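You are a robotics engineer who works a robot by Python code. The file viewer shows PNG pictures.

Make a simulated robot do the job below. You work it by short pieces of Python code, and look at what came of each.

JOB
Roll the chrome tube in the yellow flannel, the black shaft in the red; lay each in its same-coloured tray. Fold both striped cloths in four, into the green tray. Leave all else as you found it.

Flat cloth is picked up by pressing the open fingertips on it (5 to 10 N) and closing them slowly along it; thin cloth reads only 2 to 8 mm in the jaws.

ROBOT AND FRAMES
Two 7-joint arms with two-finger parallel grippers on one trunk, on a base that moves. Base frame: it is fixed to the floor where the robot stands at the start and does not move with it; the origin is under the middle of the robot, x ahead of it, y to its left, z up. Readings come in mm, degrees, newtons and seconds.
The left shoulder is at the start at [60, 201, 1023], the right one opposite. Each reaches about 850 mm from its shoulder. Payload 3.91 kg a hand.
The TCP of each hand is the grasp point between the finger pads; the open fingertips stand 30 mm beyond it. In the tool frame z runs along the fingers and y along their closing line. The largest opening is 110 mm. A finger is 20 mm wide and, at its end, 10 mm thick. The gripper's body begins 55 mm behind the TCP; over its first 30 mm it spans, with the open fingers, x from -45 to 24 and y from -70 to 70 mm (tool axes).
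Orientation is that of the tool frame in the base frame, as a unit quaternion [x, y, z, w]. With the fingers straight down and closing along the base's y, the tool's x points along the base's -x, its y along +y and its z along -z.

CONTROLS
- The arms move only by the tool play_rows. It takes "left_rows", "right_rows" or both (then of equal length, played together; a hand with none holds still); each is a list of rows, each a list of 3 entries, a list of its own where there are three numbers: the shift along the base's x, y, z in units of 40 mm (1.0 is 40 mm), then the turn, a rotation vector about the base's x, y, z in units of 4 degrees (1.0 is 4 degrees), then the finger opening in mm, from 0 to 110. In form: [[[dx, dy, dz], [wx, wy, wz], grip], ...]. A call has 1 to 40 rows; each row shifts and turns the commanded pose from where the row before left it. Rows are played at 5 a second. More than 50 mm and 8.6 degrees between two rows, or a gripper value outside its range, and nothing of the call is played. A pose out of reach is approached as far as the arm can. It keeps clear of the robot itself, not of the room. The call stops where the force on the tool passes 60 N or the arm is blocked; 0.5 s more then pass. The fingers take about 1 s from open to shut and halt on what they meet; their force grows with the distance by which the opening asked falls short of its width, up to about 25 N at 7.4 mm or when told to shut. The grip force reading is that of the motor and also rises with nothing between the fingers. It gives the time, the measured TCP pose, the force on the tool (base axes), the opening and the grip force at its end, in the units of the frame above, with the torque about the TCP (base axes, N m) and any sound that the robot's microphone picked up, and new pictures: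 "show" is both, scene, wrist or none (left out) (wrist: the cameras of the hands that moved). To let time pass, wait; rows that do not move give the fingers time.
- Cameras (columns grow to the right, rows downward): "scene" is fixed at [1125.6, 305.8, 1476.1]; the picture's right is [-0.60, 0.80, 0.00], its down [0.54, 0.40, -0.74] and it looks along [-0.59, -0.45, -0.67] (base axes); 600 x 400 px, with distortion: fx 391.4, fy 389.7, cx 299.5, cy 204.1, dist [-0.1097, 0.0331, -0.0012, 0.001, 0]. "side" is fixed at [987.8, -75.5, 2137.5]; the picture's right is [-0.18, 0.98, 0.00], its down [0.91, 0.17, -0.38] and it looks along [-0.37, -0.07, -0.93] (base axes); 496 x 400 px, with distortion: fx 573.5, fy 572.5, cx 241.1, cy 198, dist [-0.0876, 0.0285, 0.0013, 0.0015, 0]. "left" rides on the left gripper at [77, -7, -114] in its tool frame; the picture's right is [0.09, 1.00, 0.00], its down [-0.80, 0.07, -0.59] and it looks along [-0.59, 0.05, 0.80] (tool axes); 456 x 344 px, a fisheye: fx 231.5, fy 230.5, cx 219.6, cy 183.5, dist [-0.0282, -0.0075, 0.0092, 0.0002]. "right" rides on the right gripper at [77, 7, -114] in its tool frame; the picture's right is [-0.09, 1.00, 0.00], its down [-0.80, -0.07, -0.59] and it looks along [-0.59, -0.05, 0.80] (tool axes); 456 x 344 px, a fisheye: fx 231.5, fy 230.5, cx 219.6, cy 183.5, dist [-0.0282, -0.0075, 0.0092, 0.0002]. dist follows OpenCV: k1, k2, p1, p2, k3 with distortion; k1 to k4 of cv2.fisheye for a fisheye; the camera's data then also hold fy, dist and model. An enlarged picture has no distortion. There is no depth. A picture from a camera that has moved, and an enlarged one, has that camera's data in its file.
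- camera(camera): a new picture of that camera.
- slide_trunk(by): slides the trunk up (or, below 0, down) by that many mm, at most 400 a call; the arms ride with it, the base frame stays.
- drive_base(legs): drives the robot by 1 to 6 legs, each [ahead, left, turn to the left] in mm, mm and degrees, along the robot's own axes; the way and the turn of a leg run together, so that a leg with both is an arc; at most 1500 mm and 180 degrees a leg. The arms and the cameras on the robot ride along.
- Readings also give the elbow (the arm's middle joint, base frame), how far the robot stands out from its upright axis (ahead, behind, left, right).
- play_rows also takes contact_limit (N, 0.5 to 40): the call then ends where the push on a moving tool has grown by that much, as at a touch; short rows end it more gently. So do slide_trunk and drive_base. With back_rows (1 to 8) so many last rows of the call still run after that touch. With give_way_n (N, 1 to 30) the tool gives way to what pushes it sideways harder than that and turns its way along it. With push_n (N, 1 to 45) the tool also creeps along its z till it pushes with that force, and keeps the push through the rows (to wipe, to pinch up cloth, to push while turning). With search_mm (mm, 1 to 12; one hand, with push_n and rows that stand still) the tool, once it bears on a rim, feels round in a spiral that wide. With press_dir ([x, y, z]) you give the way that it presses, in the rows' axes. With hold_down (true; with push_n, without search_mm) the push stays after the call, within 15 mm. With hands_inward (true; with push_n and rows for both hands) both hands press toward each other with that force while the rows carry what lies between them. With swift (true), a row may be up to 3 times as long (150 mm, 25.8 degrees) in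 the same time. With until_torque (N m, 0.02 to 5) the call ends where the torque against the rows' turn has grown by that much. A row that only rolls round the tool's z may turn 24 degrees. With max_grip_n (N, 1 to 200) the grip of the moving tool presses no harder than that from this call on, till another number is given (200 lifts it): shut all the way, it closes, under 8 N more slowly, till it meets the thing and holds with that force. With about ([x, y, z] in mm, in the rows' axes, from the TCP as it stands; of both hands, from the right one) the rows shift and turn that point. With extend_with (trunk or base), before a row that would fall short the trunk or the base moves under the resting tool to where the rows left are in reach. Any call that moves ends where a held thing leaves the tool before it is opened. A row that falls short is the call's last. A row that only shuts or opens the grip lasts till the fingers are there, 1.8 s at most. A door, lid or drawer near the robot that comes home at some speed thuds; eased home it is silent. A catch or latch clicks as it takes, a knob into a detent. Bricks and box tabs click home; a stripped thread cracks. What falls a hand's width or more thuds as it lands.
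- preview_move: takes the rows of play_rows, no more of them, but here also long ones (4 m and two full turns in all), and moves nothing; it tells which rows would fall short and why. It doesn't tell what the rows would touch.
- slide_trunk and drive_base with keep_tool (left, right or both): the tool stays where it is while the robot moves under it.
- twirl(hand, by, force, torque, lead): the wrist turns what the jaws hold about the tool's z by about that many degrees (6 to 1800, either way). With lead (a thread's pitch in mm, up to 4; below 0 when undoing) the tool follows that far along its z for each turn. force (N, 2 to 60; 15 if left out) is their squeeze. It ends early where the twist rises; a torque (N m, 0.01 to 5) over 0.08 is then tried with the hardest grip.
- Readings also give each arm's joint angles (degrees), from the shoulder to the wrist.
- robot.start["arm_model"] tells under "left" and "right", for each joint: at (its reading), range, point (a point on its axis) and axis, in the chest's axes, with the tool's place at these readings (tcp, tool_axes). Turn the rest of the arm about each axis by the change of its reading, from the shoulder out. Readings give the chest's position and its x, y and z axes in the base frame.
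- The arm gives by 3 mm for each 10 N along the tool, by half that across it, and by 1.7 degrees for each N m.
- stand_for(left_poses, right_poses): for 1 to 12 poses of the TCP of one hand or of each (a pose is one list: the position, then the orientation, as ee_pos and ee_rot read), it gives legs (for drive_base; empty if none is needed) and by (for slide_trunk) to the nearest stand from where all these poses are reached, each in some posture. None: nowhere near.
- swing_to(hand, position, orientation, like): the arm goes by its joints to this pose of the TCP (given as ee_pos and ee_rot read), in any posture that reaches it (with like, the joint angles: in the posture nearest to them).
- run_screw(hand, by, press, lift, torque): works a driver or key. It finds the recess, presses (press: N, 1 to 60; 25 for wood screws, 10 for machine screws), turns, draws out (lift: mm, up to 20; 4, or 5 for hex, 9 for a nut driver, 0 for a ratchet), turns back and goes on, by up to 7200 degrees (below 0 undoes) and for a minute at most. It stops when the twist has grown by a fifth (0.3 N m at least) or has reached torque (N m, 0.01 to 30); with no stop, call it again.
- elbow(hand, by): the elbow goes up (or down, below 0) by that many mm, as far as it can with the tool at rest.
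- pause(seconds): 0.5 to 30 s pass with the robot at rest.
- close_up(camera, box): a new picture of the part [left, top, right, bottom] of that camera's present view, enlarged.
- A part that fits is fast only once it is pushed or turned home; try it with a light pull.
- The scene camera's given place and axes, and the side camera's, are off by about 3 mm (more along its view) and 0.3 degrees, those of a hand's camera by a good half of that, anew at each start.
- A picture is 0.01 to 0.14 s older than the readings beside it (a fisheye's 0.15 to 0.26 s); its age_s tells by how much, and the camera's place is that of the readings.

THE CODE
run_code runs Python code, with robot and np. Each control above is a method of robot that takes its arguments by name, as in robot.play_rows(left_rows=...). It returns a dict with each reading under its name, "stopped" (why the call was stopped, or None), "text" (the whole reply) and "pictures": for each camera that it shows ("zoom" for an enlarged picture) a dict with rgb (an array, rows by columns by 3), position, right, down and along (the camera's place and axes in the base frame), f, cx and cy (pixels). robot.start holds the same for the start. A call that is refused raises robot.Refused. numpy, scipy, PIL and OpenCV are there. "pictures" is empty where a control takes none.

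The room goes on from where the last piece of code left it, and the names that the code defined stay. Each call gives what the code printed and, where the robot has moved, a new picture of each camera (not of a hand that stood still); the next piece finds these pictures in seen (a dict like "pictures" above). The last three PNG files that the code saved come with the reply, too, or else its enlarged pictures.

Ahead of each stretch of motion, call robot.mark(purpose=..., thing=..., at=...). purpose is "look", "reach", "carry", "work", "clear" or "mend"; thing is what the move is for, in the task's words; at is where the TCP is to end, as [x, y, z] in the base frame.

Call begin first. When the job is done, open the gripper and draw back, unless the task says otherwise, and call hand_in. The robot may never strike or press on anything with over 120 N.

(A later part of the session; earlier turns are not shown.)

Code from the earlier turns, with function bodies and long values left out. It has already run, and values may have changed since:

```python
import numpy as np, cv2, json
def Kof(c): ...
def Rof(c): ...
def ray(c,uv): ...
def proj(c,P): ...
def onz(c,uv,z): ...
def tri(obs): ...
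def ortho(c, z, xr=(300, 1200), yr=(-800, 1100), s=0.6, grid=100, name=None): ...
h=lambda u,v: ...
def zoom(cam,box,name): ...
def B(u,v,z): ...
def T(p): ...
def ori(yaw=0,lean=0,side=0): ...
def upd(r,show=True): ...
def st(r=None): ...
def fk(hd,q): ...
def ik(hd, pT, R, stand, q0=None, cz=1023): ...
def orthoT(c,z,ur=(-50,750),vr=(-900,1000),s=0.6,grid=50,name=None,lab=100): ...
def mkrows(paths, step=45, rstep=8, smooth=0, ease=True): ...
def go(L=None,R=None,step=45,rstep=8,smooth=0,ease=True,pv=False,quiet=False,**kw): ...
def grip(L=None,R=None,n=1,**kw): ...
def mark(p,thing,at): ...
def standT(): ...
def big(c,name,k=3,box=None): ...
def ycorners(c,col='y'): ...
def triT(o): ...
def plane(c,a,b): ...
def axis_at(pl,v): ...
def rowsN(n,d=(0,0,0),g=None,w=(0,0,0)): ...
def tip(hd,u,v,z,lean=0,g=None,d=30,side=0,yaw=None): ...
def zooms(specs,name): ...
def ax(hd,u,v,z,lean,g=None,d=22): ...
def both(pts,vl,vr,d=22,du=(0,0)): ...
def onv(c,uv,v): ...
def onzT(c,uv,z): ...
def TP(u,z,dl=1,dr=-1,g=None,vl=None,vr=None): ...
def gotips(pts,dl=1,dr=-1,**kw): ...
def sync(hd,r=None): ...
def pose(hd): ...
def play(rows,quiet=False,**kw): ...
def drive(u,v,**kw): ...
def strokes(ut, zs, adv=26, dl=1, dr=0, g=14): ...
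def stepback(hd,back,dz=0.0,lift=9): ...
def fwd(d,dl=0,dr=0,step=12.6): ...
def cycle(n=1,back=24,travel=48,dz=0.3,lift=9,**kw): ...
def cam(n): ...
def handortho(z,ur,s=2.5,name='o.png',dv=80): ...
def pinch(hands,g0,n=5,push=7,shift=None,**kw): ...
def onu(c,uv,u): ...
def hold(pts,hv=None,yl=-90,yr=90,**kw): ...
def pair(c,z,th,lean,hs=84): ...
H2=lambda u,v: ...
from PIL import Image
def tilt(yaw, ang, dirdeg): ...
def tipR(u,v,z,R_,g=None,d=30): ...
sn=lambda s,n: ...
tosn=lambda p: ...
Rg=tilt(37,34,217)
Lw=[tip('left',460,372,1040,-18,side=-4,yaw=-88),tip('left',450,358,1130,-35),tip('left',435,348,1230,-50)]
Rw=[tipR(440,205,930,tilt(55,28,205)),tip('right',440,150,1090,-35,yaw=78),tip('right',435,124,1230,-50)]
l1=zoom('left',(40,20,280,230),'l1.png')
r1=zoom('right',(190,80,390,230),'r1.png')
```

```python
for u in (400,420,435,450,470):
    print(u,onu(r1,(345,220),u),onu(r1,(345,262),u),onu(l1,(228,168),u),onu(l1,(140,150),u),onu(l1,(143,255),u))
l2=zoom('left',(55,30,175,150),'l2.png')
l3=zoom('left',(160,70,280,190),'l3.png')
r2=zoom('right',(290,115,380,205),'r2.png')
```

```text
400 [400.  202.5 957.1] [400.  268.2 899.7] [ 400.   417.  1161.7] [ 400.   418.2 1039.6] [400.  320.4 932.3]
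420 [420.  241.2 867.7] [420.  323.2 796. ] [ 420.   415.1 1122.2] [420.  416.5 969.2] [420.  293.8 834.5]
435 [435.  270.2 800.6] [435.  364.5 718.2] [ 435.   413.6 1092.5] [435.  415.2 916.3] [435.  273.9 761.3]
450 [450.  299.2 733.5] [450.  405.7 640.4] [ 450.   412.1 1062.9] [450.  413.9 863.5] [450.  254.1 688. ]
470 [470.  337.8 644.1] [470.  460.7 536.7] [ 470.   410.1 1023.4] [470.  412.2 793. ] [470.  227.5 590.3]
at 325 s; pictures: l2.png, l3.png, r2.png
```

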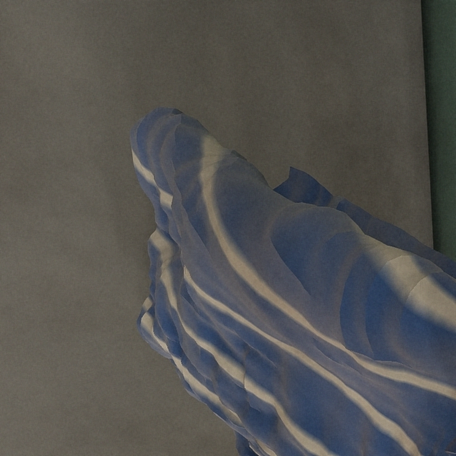

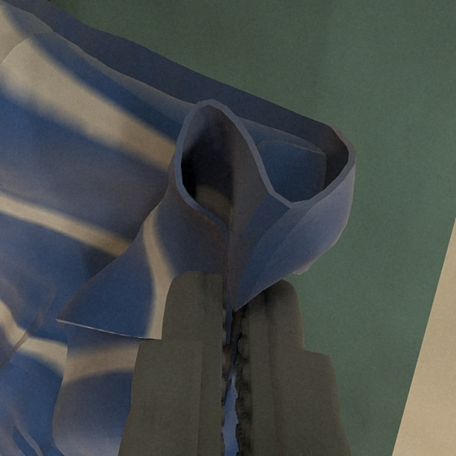

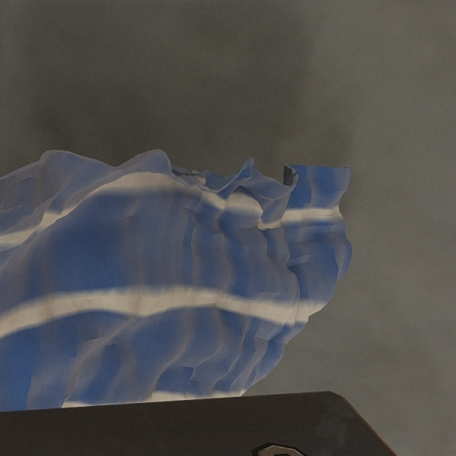

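```python
cs=cam('scene')
im=cv2.resize(cs['rgb'],None,fx=2,fy=2,interpolation=cv2.INTER_CUBIC).copy()
for pb,col in [((63,167),(255,255,255)),((100,220),(255,0,0)),((200,211),(0,255,0)),((255,211),(255,255,0)),((298,216),(255,0,255)),((345,220),(0,255,255))]:
    for z in range(800,1240,10):
        P=onz(r1,pb,z)
        p=proj(cs,np.array([P]))[0]*2
        if abs(p).max()<3000: cv2.circle(im,(int(p[0]),int(p[1])),4 if z%100==0 else 1,col,-1)
Image.fromarray(im[300:,350:1050]).resize((1400,1000)).save('e.png')
for z in (800,850,900,950,1000): print(z,onzT(r1,(345,220),z),onzT(l2,(291,167),z),onzT(l2,(135,135),z),onzT(l2,(138,320),z))
```

```text
800 [435.1 270.4 800. ] [578.7 401.3 800. ] [468.2 414.  800. ] [427.6 292.1 800. ]
850 [423.9 248.8 850. ] [553.8 403.6 850. ] [454.  415.1 850. ] [417.3 304.9 850. ]
900 [412.8 227.2 900. ] [528.9 405.9 900. ] [439.8 416.1 900. ] [407.  317.8 900. ]
950 [401.6 205.6 950. ] [504.  408.1 950. ] [425.6 417.2 950. ] [396.7 330.6 950. ]
1000 [ 390.4  184.  1000. ] [ 479.1  410.4 1000. ] [ 411.4  418.2 1000. ] [ 386.4  343.4 1000. ]
at 325 s; pictures: e.png
```

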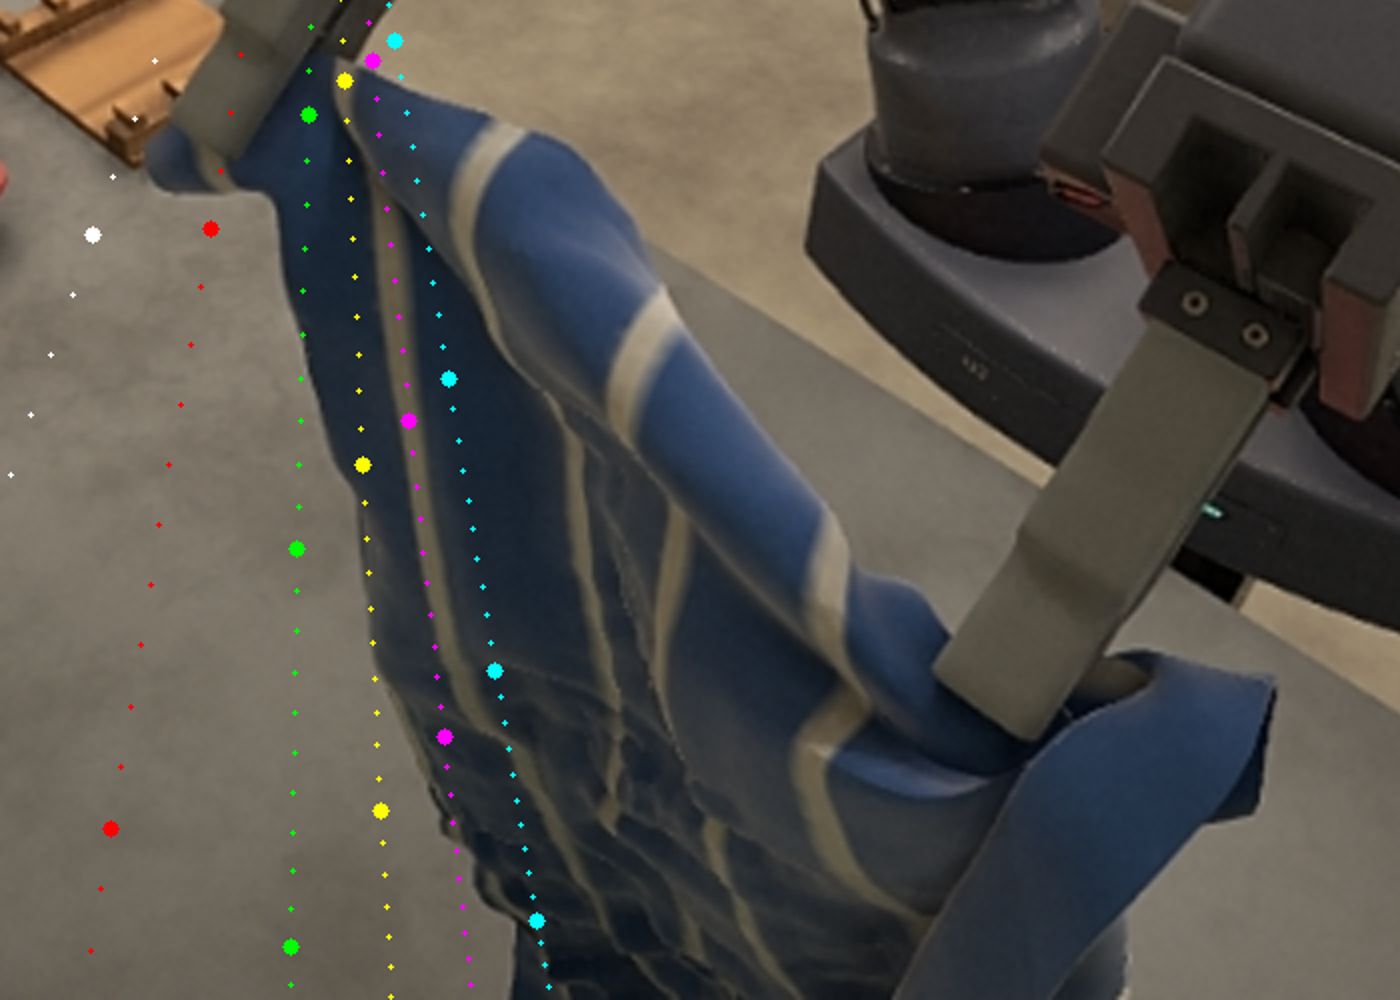

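```python
mark('work','blue striped cloth: draw the held edge straight',(412,84,1249))
go(L=[tip('left',435,358,1230,-50)],R=[tip('right',435,64,1230,-50)],step=10,ease=False,contact_limit=2)
s1=zoom('scene',(150,110,520,400),'s1.png')
```

```text
t 326.5 stopped stopped in row 3 (right hand): the force on the tool changed by as much as was asked; the commanded pose now lies on the row's line, as far along as the tool got
  left T [ 411.4  349.  1249.5] z [ 0.76 -0.   -0.65] y [0.65 0.   0.76] F [ 0.4 -3.   1.4] w 3.1 gf 25.0 q [-47, 25, -32, 68, -23, 49, -67]
  right T [ 412.1  110.  1249.3] z [ 0.77 -0.   -0.64] y [-0.64  0.   -0.77] F [ 0.1  1.2 -0.5] w 2.0 gf 25.2 q [-29, 22, -4, 69, -40, 53, -59]
at 327 s; pictures: scene, right, side, s1.png
```

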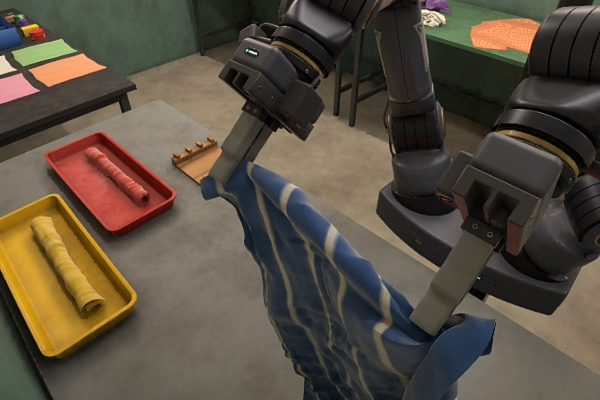

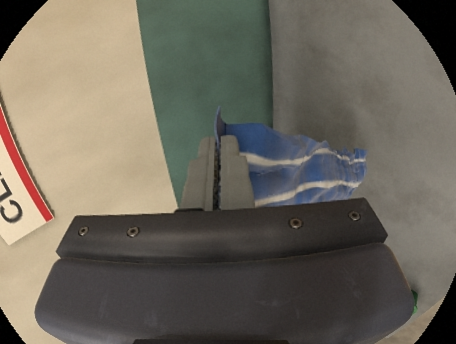

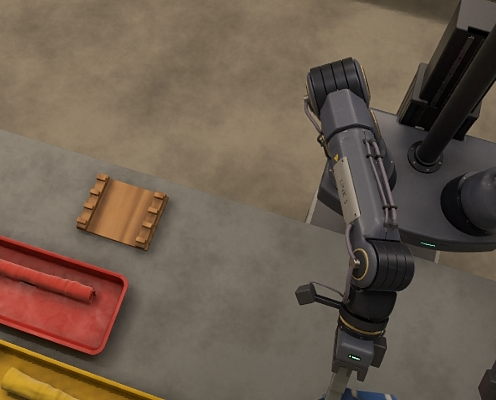

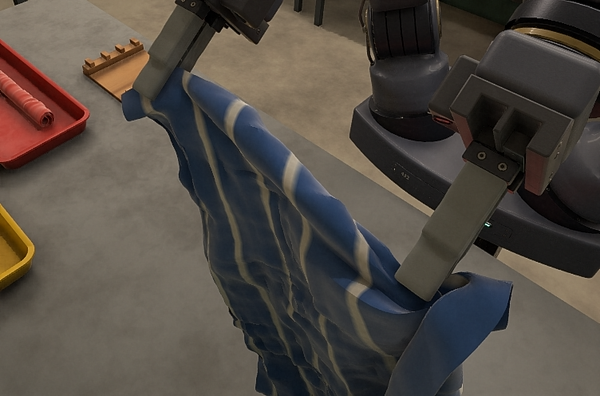

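```python
Lw=[tip('left',500,338,1170,-50),tip('left',530,330,1115,-50),tip('left',505,328,1075,-50),tip('left',420,328,995,-45),tip('left',305,328,895,-32),tip('left',225,328,830,-20),tip('left',205,328,814,-15)]
Rw=[tip('right',500,104,1205,-50),tip('right',530,102,1180,-50),tip('right',505,101,1140,-50),tip('right',420,101,1060,-45),tip('right',305,101,960,-32),tip('right',205,101,870,-20),tip('right',145,101,816,-15)]
print([round(float(np.linalg.norm(a_[0]-b_[0]))) for a_,b_ in zip(Lw,Rw)])
go(L=Lw,R=Rw,step=35,smooth=1,pv=True)
mark('work','blue striped cloth: lay it out flat',(197,328,843))
go(L=Lw,R=Rw,step=35,smooth=1)
```

```text
[237, 237, 236, 236, 236, 231, 235]
21 rows: every row is in reach
t 333.0 stopped None
  left T [197.  327.6 844.4] z [ 0.26 -0.   -0.96] y [ 0.96 -0.    0.26] F [ 0.2 -1.9  1.7] w 3.1 gf 24.1 q [-47, 40, -31, 125, -19, 13, -51]
  right T [135.8 101.5 845.7] z [ 0.26  0.   -0.96] y [-0.96 -0.   -0.26] F [ 0.8  1.1 -0.4] w 2.0 gf 25.7 q [-41, 31, -26, 138, -65, 12, -10]
at 333 s; pictures: scene, right, left, side
```

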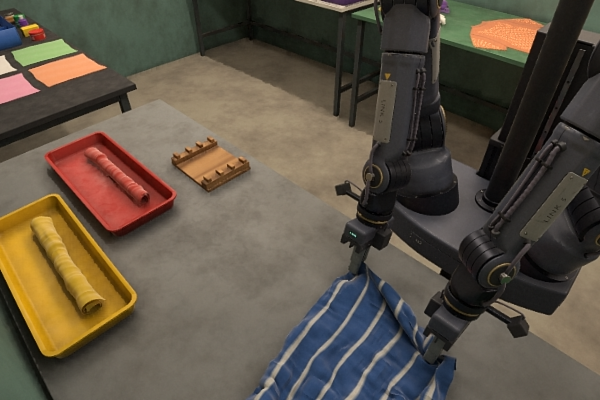

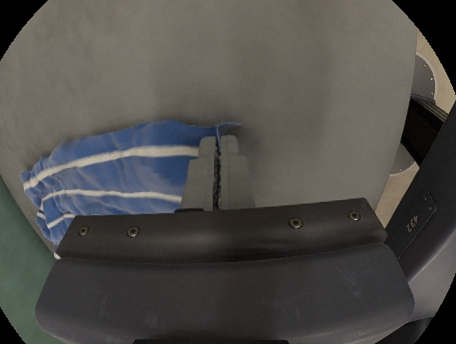

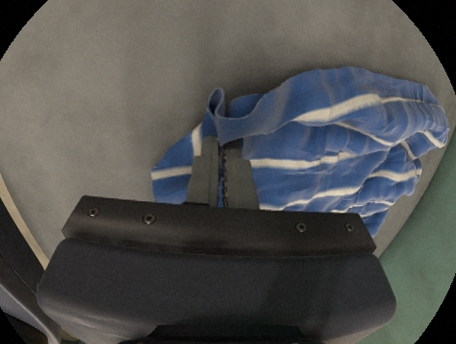

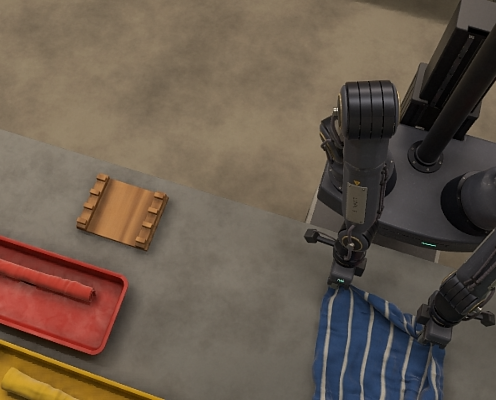

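```python
cl=cam('left');cr=cam('right')
A=orthoT(cl,804,ur=(100,620),vr=(0,480),s=1.4,grid=20,lab=100)
Bm=orthoT(cr,804,ur=(100,620),vr=(0,480),s=1.4,grid=20,lab=100)
Image.fromarray(np.hstack([A,Bm])).save('o.png')
zs=zooms([('scene',(400,300,480,400)),('side',(385,285,465,385))],'z.png')
l1=zoom('left',(130,70,300,220),'l1.png')
```

```text
at 333 s; pictures: o.png, z.png, l1.png
```

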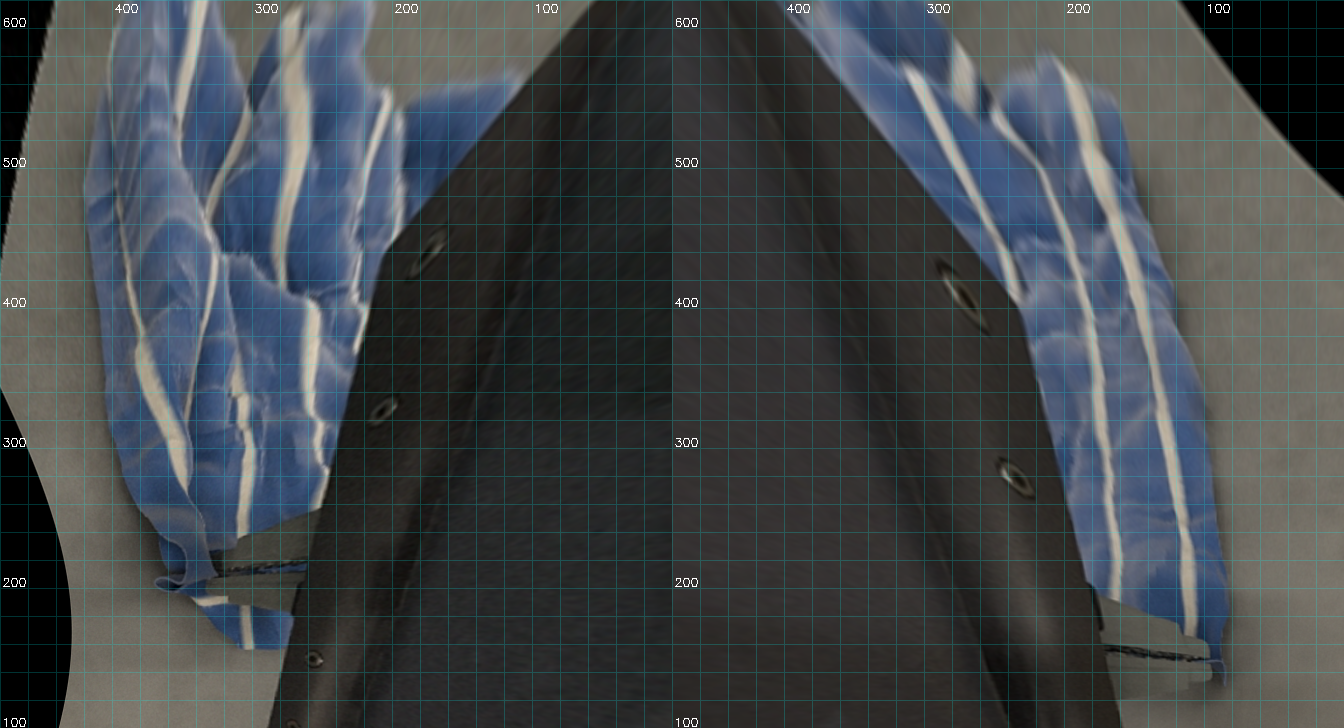

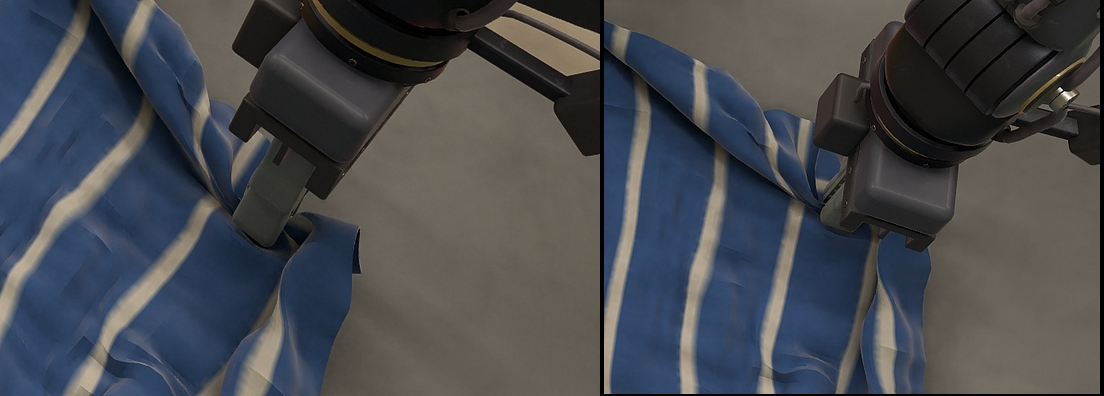

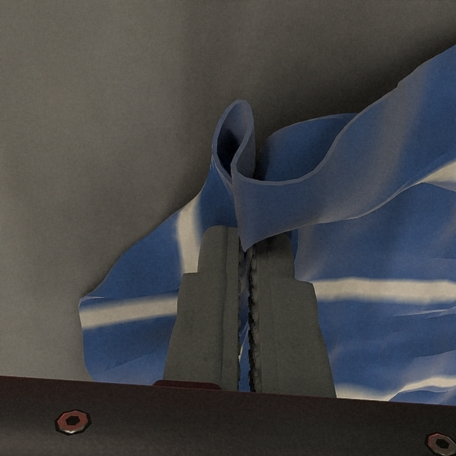

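```python
mark('mend','blue striped cloth: let the pleat out and take the corner anew',(172,335,885))
play({'left':rowsN(3,g=[14,28,34])},quiet=True)
go(L=[tip('left',200,331,845,-12,40),tip('left',178,335,860,-5,40)],step=25)
l1=zoom('left',(120,60,330,220),'l1.png')
zs=zooms([('scene',(400,300,480,400)),('side',(385,285,465,385))],'z.png')
```

```text
t 335.7 stopped None
  left T [175.7 335.4 890.7] z [ 0.09 -0.   -1.  ] y [ 1.   -0.    0.09] F [ 0.3 -0.2  0.2] w 40.1 gf 0.0 q [-42, 30, -24, 121, -15, 34, -58]
  right T [136.2 100.8 846.2] z [ 0.26  0.01 -0.96] y [-0.96 -0.   -0.26] F [-0.1 -0.2  0.1] w 2.0 gf 25.7 q [-40, 30, -26, 138, -65, 12, -10]
at 336 s; pictures: scene, left, side, l1.png, z.png
```

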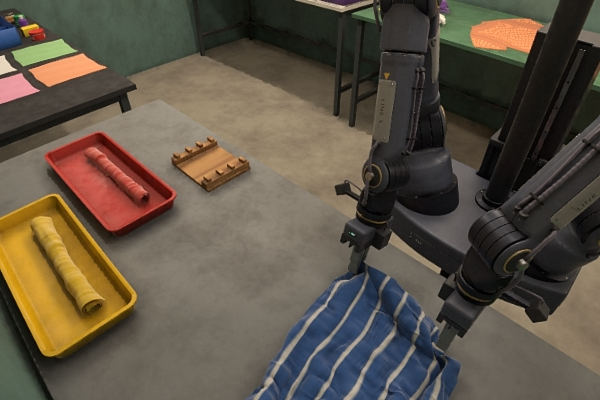

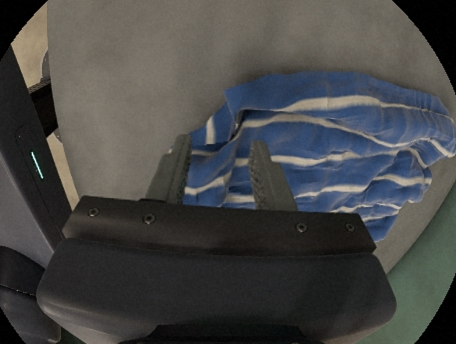

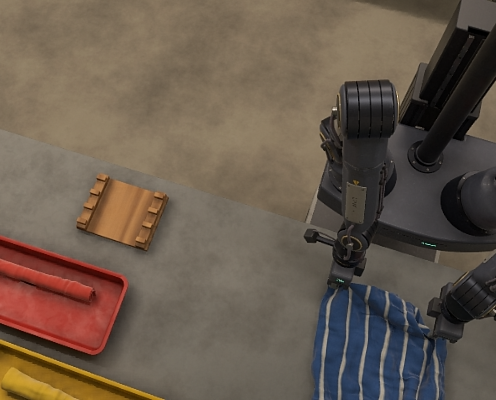

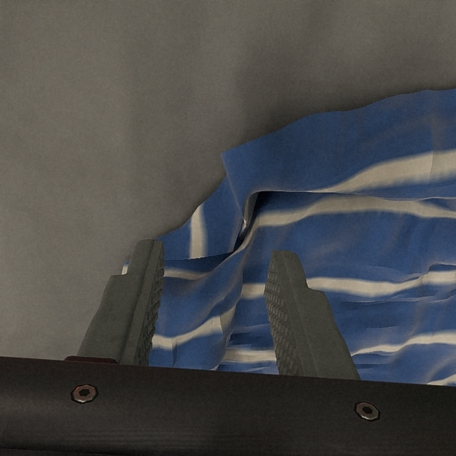

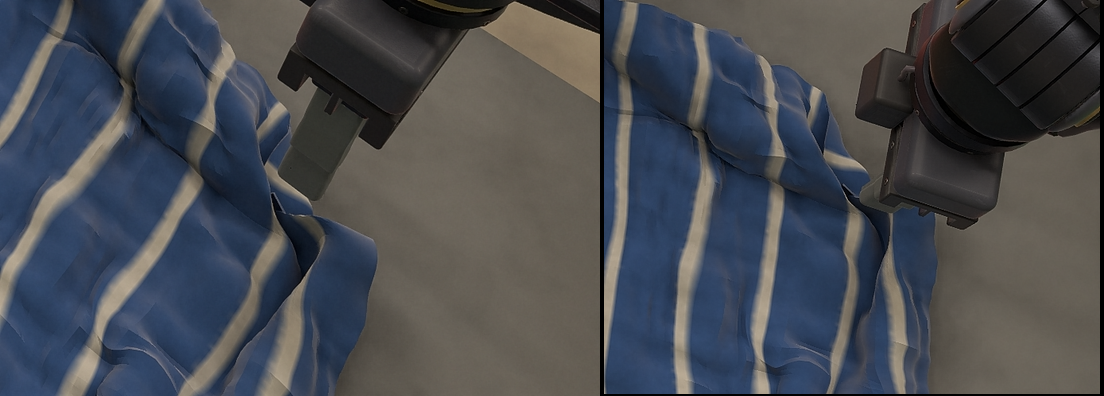

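```python
l2=zoom('left',(160,85,260,185),'l2.png')
za,zb=zooms([('scene',(415,315,470,385)),('side',(395,295,455,365))],'z.png')
Image.open('l2.png').resize((912,912),Image.LANCZOS).save('l2.png')
cl=cam('left')
A=orthoT(l1,806,ur=(120,300),vr=(240,440),s=3.5,grid=10,lab=20)
Bm=orthoT(zb,806,ur=(120,300),vr=(240,440),s=3.5,grid=10,lab=20)
Image.fromarray(np.hstack([A,Bm])).save('o.png')
```

```text
at 336 s; pictures: z.png, l2.png, o.png
```

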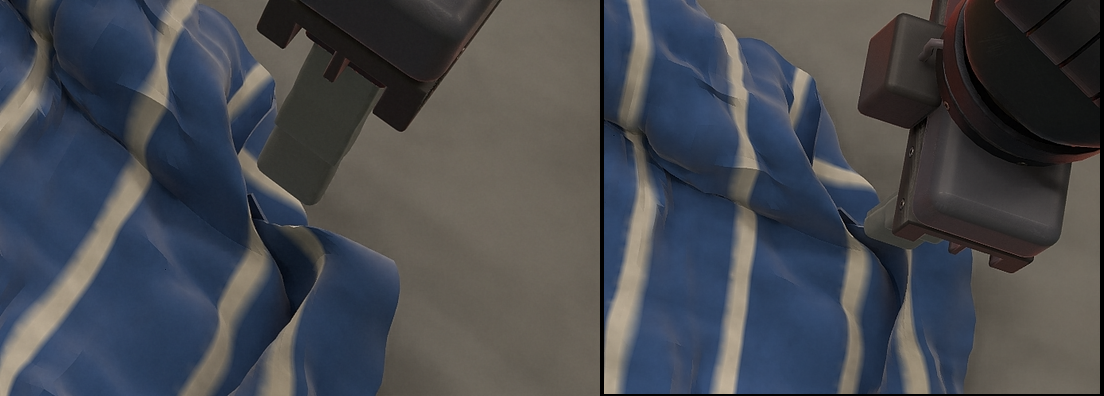

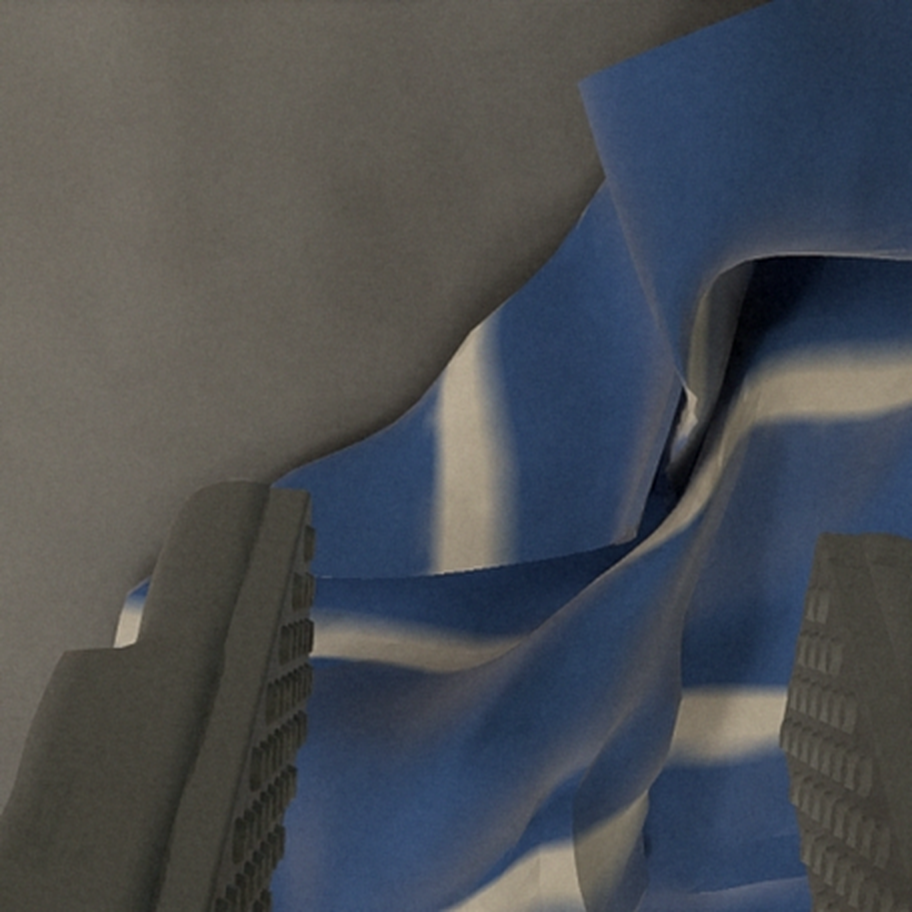

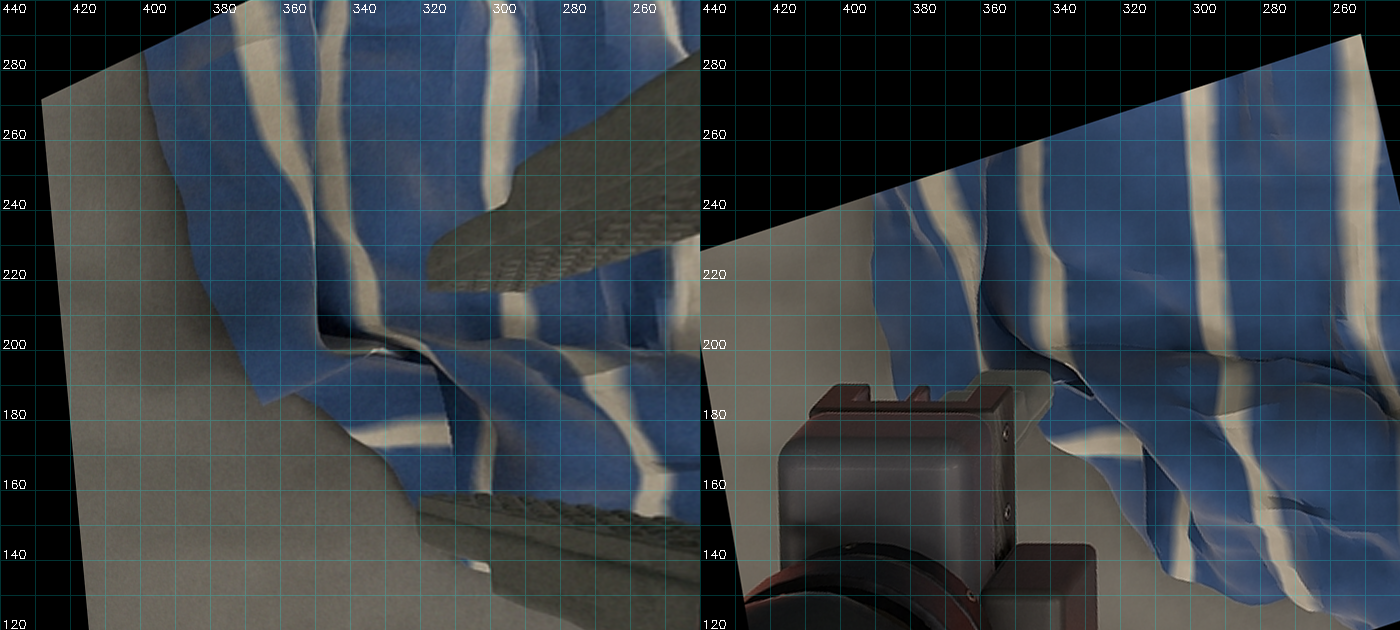

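```python
za=zoom('scene',(425,328,455,358),'za.png'); zb=zoom('side',(408,312,438,342),'zb.png')
def epi(src,pts,dst,zr=range(800,835,5)):
    im=dst['rgb'].copy(); im=cv2.resize(im,None,fx=1.5,fy=1.5,interpolation=cv2.INTER_CUBIC)
    cols=[(255,0,0),(0,255,0),(255,255,0),(255,0,255),(0,255,255),(255,255,255)]
    for pb,col in zip(pts,cols):
        for z in zr:
            p=proj(dst,np.array([onz(src,pb,z)]))[0]*1.5
            if abs(p).max()<3000: cv2.circle(im,(int(p[0]),int(p[1])),3 if z==zr[0] else 1,col,-1)
    return im
pts=[(317,270),(236,285),(240,163),(291,40),(342,193),(245,330)]
A=epi(l2,pts,za);Bm=epi(l2,pts,zb)
H=max(A.shape[0],Bm.shape[0])
Image.fromarray(np.hstack([np.pad(x,((0,H-x.shape[0]),(0,4),(0,0))) for x in (A,Bm)])).save('e.png')
```

```text
at 336 s; pictures: za.png, zb.png, e.png
```

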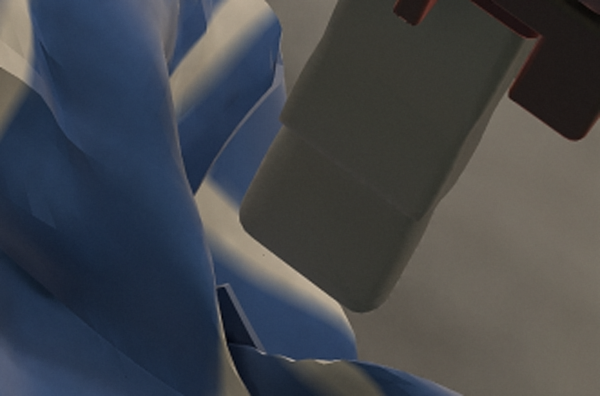

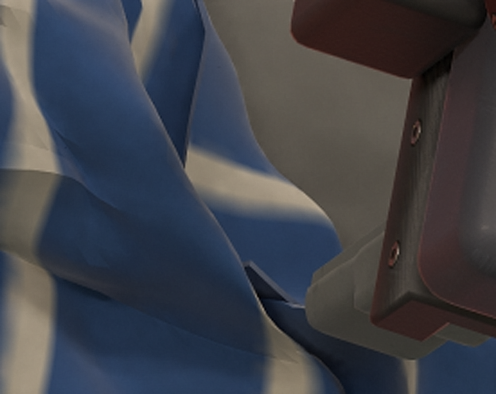

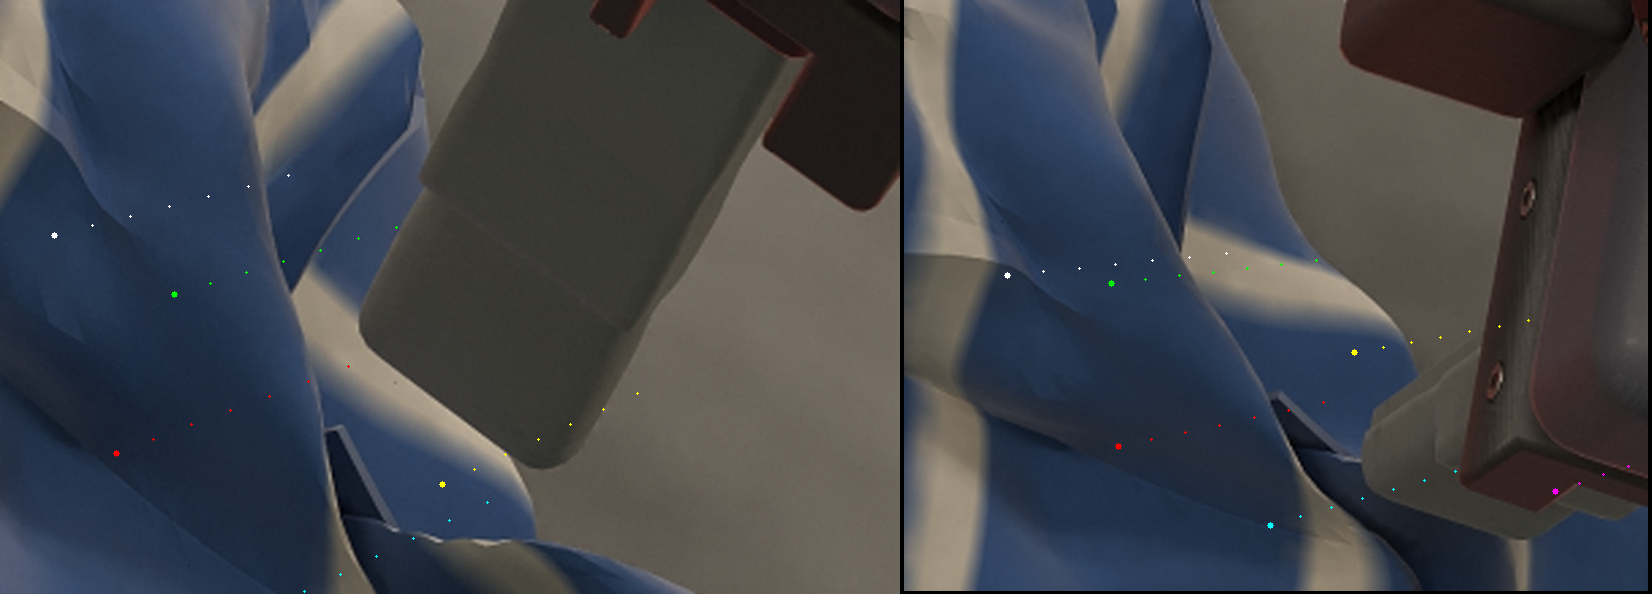

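```python
print('C2',triT([(l2,(317,270)),(za,(222,287)),(zb,(248,263))]))
print('C2 fixed only',triT([(za,(222,287)),(zb,(248,263))]))
print('stripe6 near side at edge',triT([(l2,(217,287)),(za,(207,177)),(zb,(188,146))]))
print('fold at top edge',triT([(za,(277,75)),(zb,(203,30))]))
print('stripe6 at fold, near side',triT([(l2,(225,185)),(zb,(285,185))]))
zc,zd=zooms([('scene',(425,315,455,345)),('side',(408,298,438,328))],'z.png')
```

```text
C2 (array([191.9, 325.8, 822.2]), array([1.9, 3.5, 2.4]))
C2 fixed only (array([186.9, 327.7, 810.7]), array([0.7, 0.7]))
stripe6 near side at edge (array([171.7, 314.6, 810.8]), array([1.7, 3.1, 2.3]))
fold at top edge (array([145.4, 314.6, 801.5]), array([1.6, 1.6]))
stripe6 at fold, near side (array([171.9, 333.2, 804.1]), array([2.1, 2.1]))
at 336 s; pictures: z.png
```

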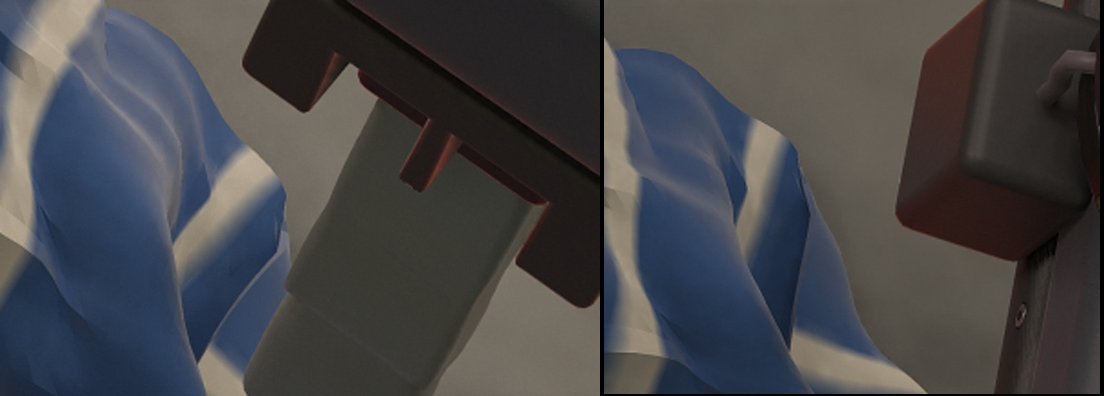

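```python
Lw=[tip('left',170,333,846,0,46,yaw=-160)]
go(L=Lw,pv=True)
mark('mend','blue striped cloth: take the turned-over corner',(170,333,876))
go(L=Lw)
l3=zoom('left',(160,85,280,205),'l3.png')
Image.open('l3.png').resize((912,912),Image.LANCZOS).save('l3.png')
```

```text
10 rows: every row is in reach
t 338.2 stopped None
  left T [170.5 333.8 877.2] z [-0.   -0.01 -1.  ] y [ 0.34 -0.94  0.01] F [0.7 0.1 0.6] w 46.2 gf 0.0 q [-24, 31, -4, 119, -26, 40, -119]
  right T [136.1 100.7 846.2] z [ 0.26  0.01 -0.96] y [-0.96 -0.   -0.26] F [-0.1 -0.3  0.1] w 2.0 gf 25.1 q [-41, 30, -27, 138, -64, 11, -11]
at 338 s; pictures: scene, left, side, l3.png
```

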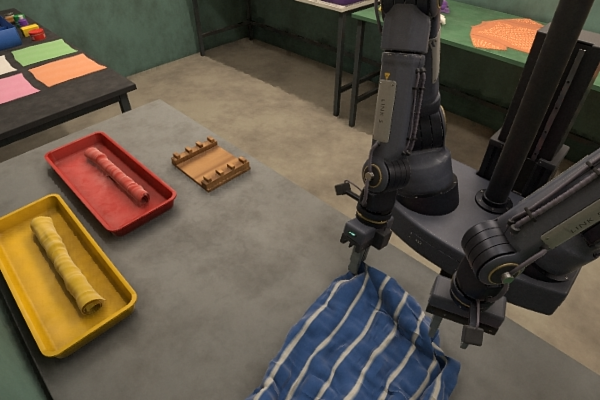

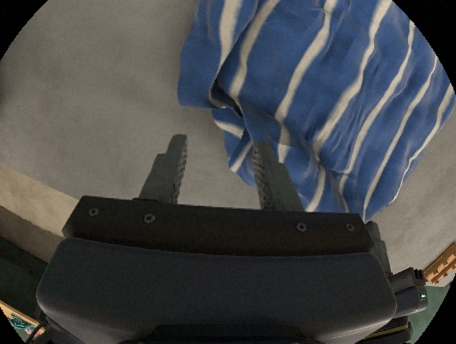

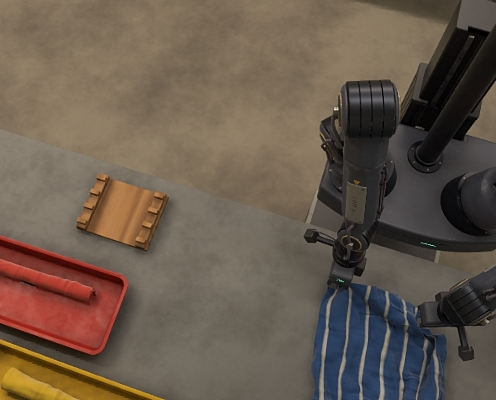

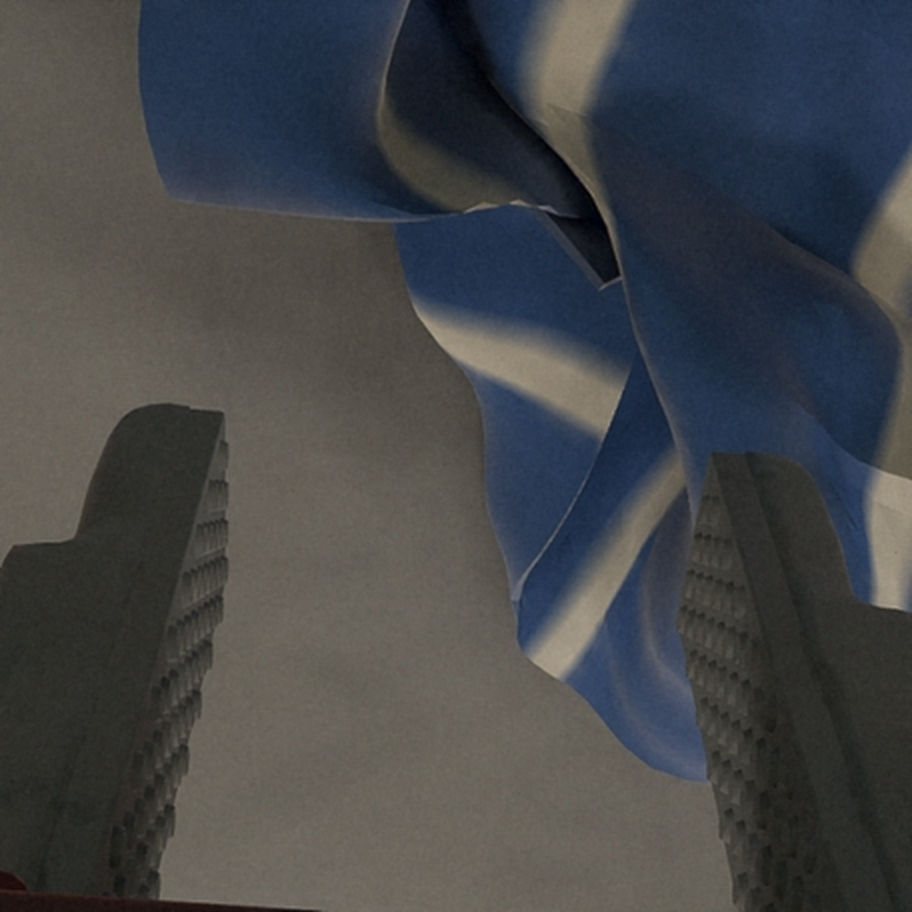

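```python
for nm,p2,p3 in [('tip',(317,270),(300,144)),('s6 edge near',(217,287),(301,220)),('s6 edge far',(257,284),(312,194)),('s6 fold',(247,158),(207,152)),('s6 fold near',(221,186),(232,181)),('s5 end',(64,299),(263,326)),('side fold',(291,40),(83,97)),('s6 wall',(343,197),(255,102))]:
    print(nm,triT([(l2,p2),(l3,p3)]))
A=epi(l2,[(317,270),(160,289),(200,305),(170,308),(250,322),(305,275)],l3,zr=range(800,835,5))
Image.fromarray(A).save('e.png')
```

```text
tip (array([192.6, 325. , 823.9]), array([0.3, 0.3]))
s6 edge near (array([172.7, 313.5, 811.8]), array([0.2, 0.2]))
s6 edge far (array([181. , 315.6, 814.8]), array([0.7, 0.7]))
s6 fold (array([177.4, 341. , 807.6]), array([0.7, 0.7]))
s6 fold near (array([172.4, 332.6, 804. ]), array([1.4, 1.4]))
s5 end (array([138.6, 306.6, 807.1]), array([0.2, 0.2]))
side fold (array([182.8, 370.1, 824.6]), array([0.6, 0.6]))
s6 wall (array([196.2, 338.3, 820.2]), array([1., 1.]))
at 338 s; pictures: e.png
```

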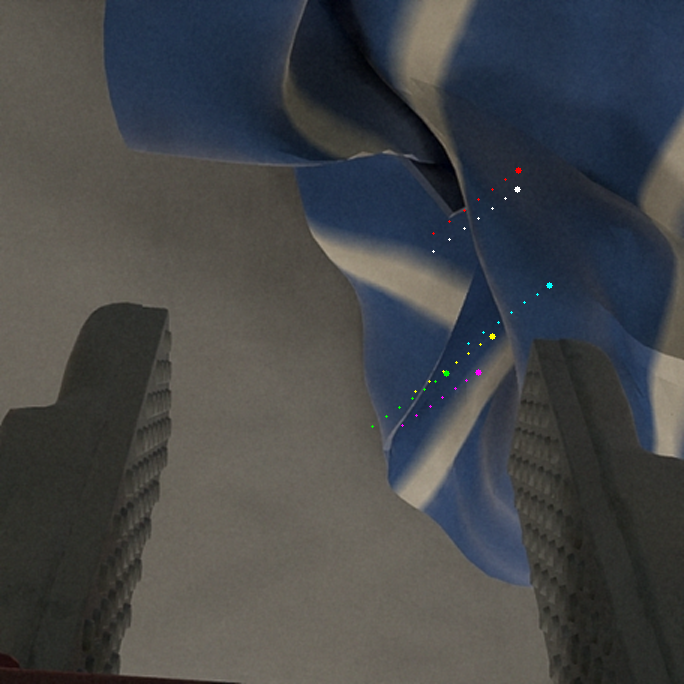

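```python
go(L=[tip('left',160,329,818,0,46,yaw=-160),tip('left',167,330,805,0,46,yaw=-160)],step=18,quiet=True)
play({'left':rowsN(6,(-1.0/6*1,3/6,0),[38,30,22,14,6,0])+rowsN(3,g=0)})
l4=zoom('left',(160,85,280,205),'l4.png')
Image.open('l4.png').resize((912,912),Image.LANCZOS).save('l4.png')
zc,zd=zooms([('scene',(405,305,475,385)),('side',(390,285,460,365))],'z.png')
```

```text
t 342.7 stopped None
  left T [166.7 333.  836.2] z [ 0.  0. -1.] y [ 0.34 -0.94  0.  ] F [ 0.4 -0.2  0. ] w 0.0 gf 20.2 q [-24, 37, -6, 120, -29, 32, -115]
  right T [136.1 100.7 846.2] z [ 0.26  0.01 -0.96] y [-0.96 -0.   -0.26] F [ 0.  -0.2  0.2] w 2.0 gf 24.6 q [-41, 30, -27, 138, -64, 11, -11]
at 343 s; pictures: scene, left, side, l4.png, z.png
```

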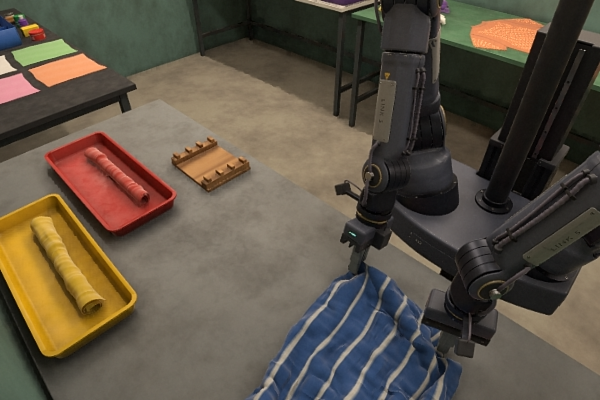

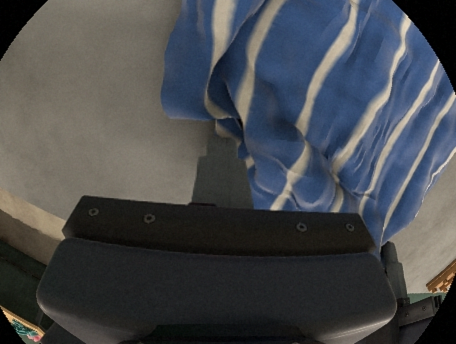

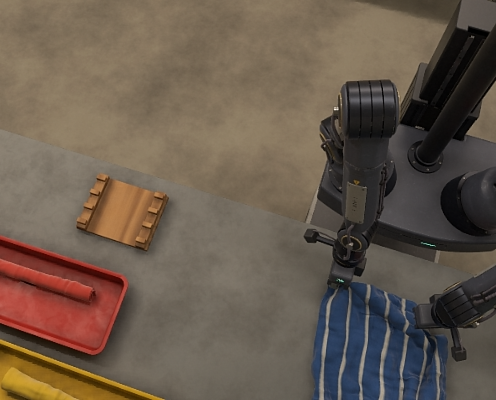

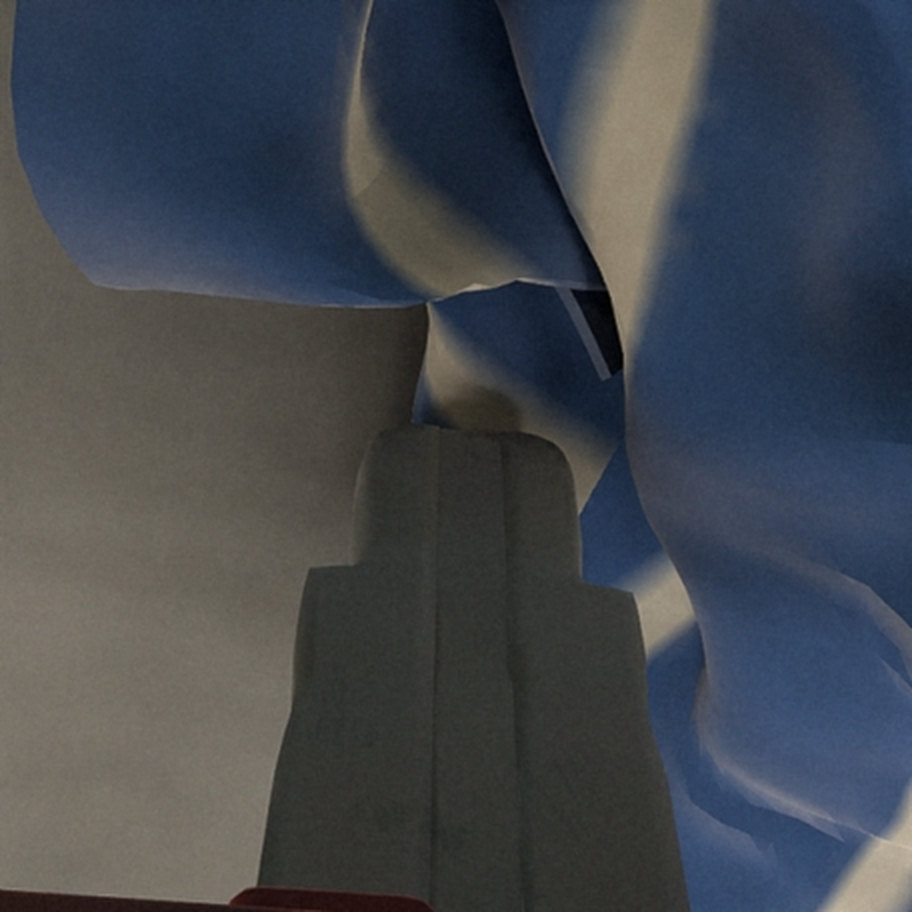

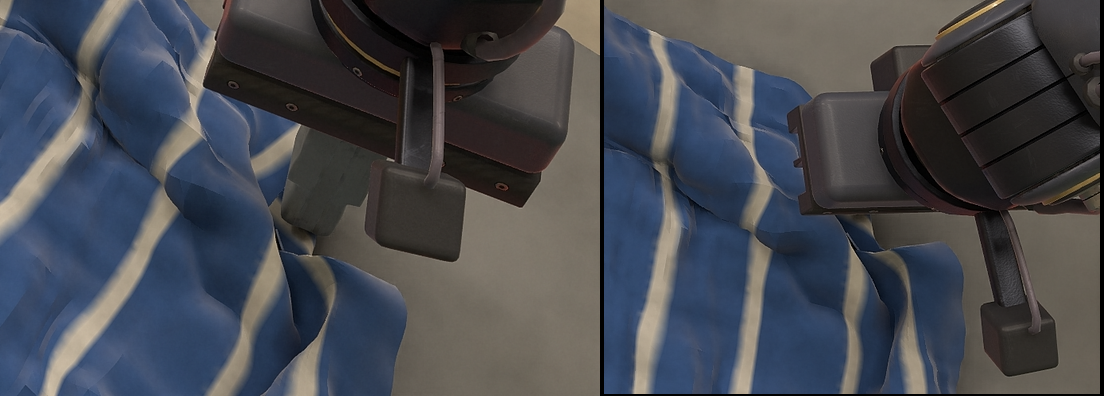

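```python
A=orthoT(l4,803,ur=(110,230),vr=(260,400),s=5,grid=10,lab=20)
Bm=orthoT(zc,803,ur=(110,230),vr=(260,400),s=5,grid=10,lab=20)
Image.fromarray(np.hstack([A,Bm])).save('o.png')
A=orthoT(cam('side'),803,ur=(50,480),vr=(50,450),s=2,grid=20,lab=100)
Image.fromarray(A).save('o2.png')
```

```text
at 343 s; pictures: o.png, o2.png
```

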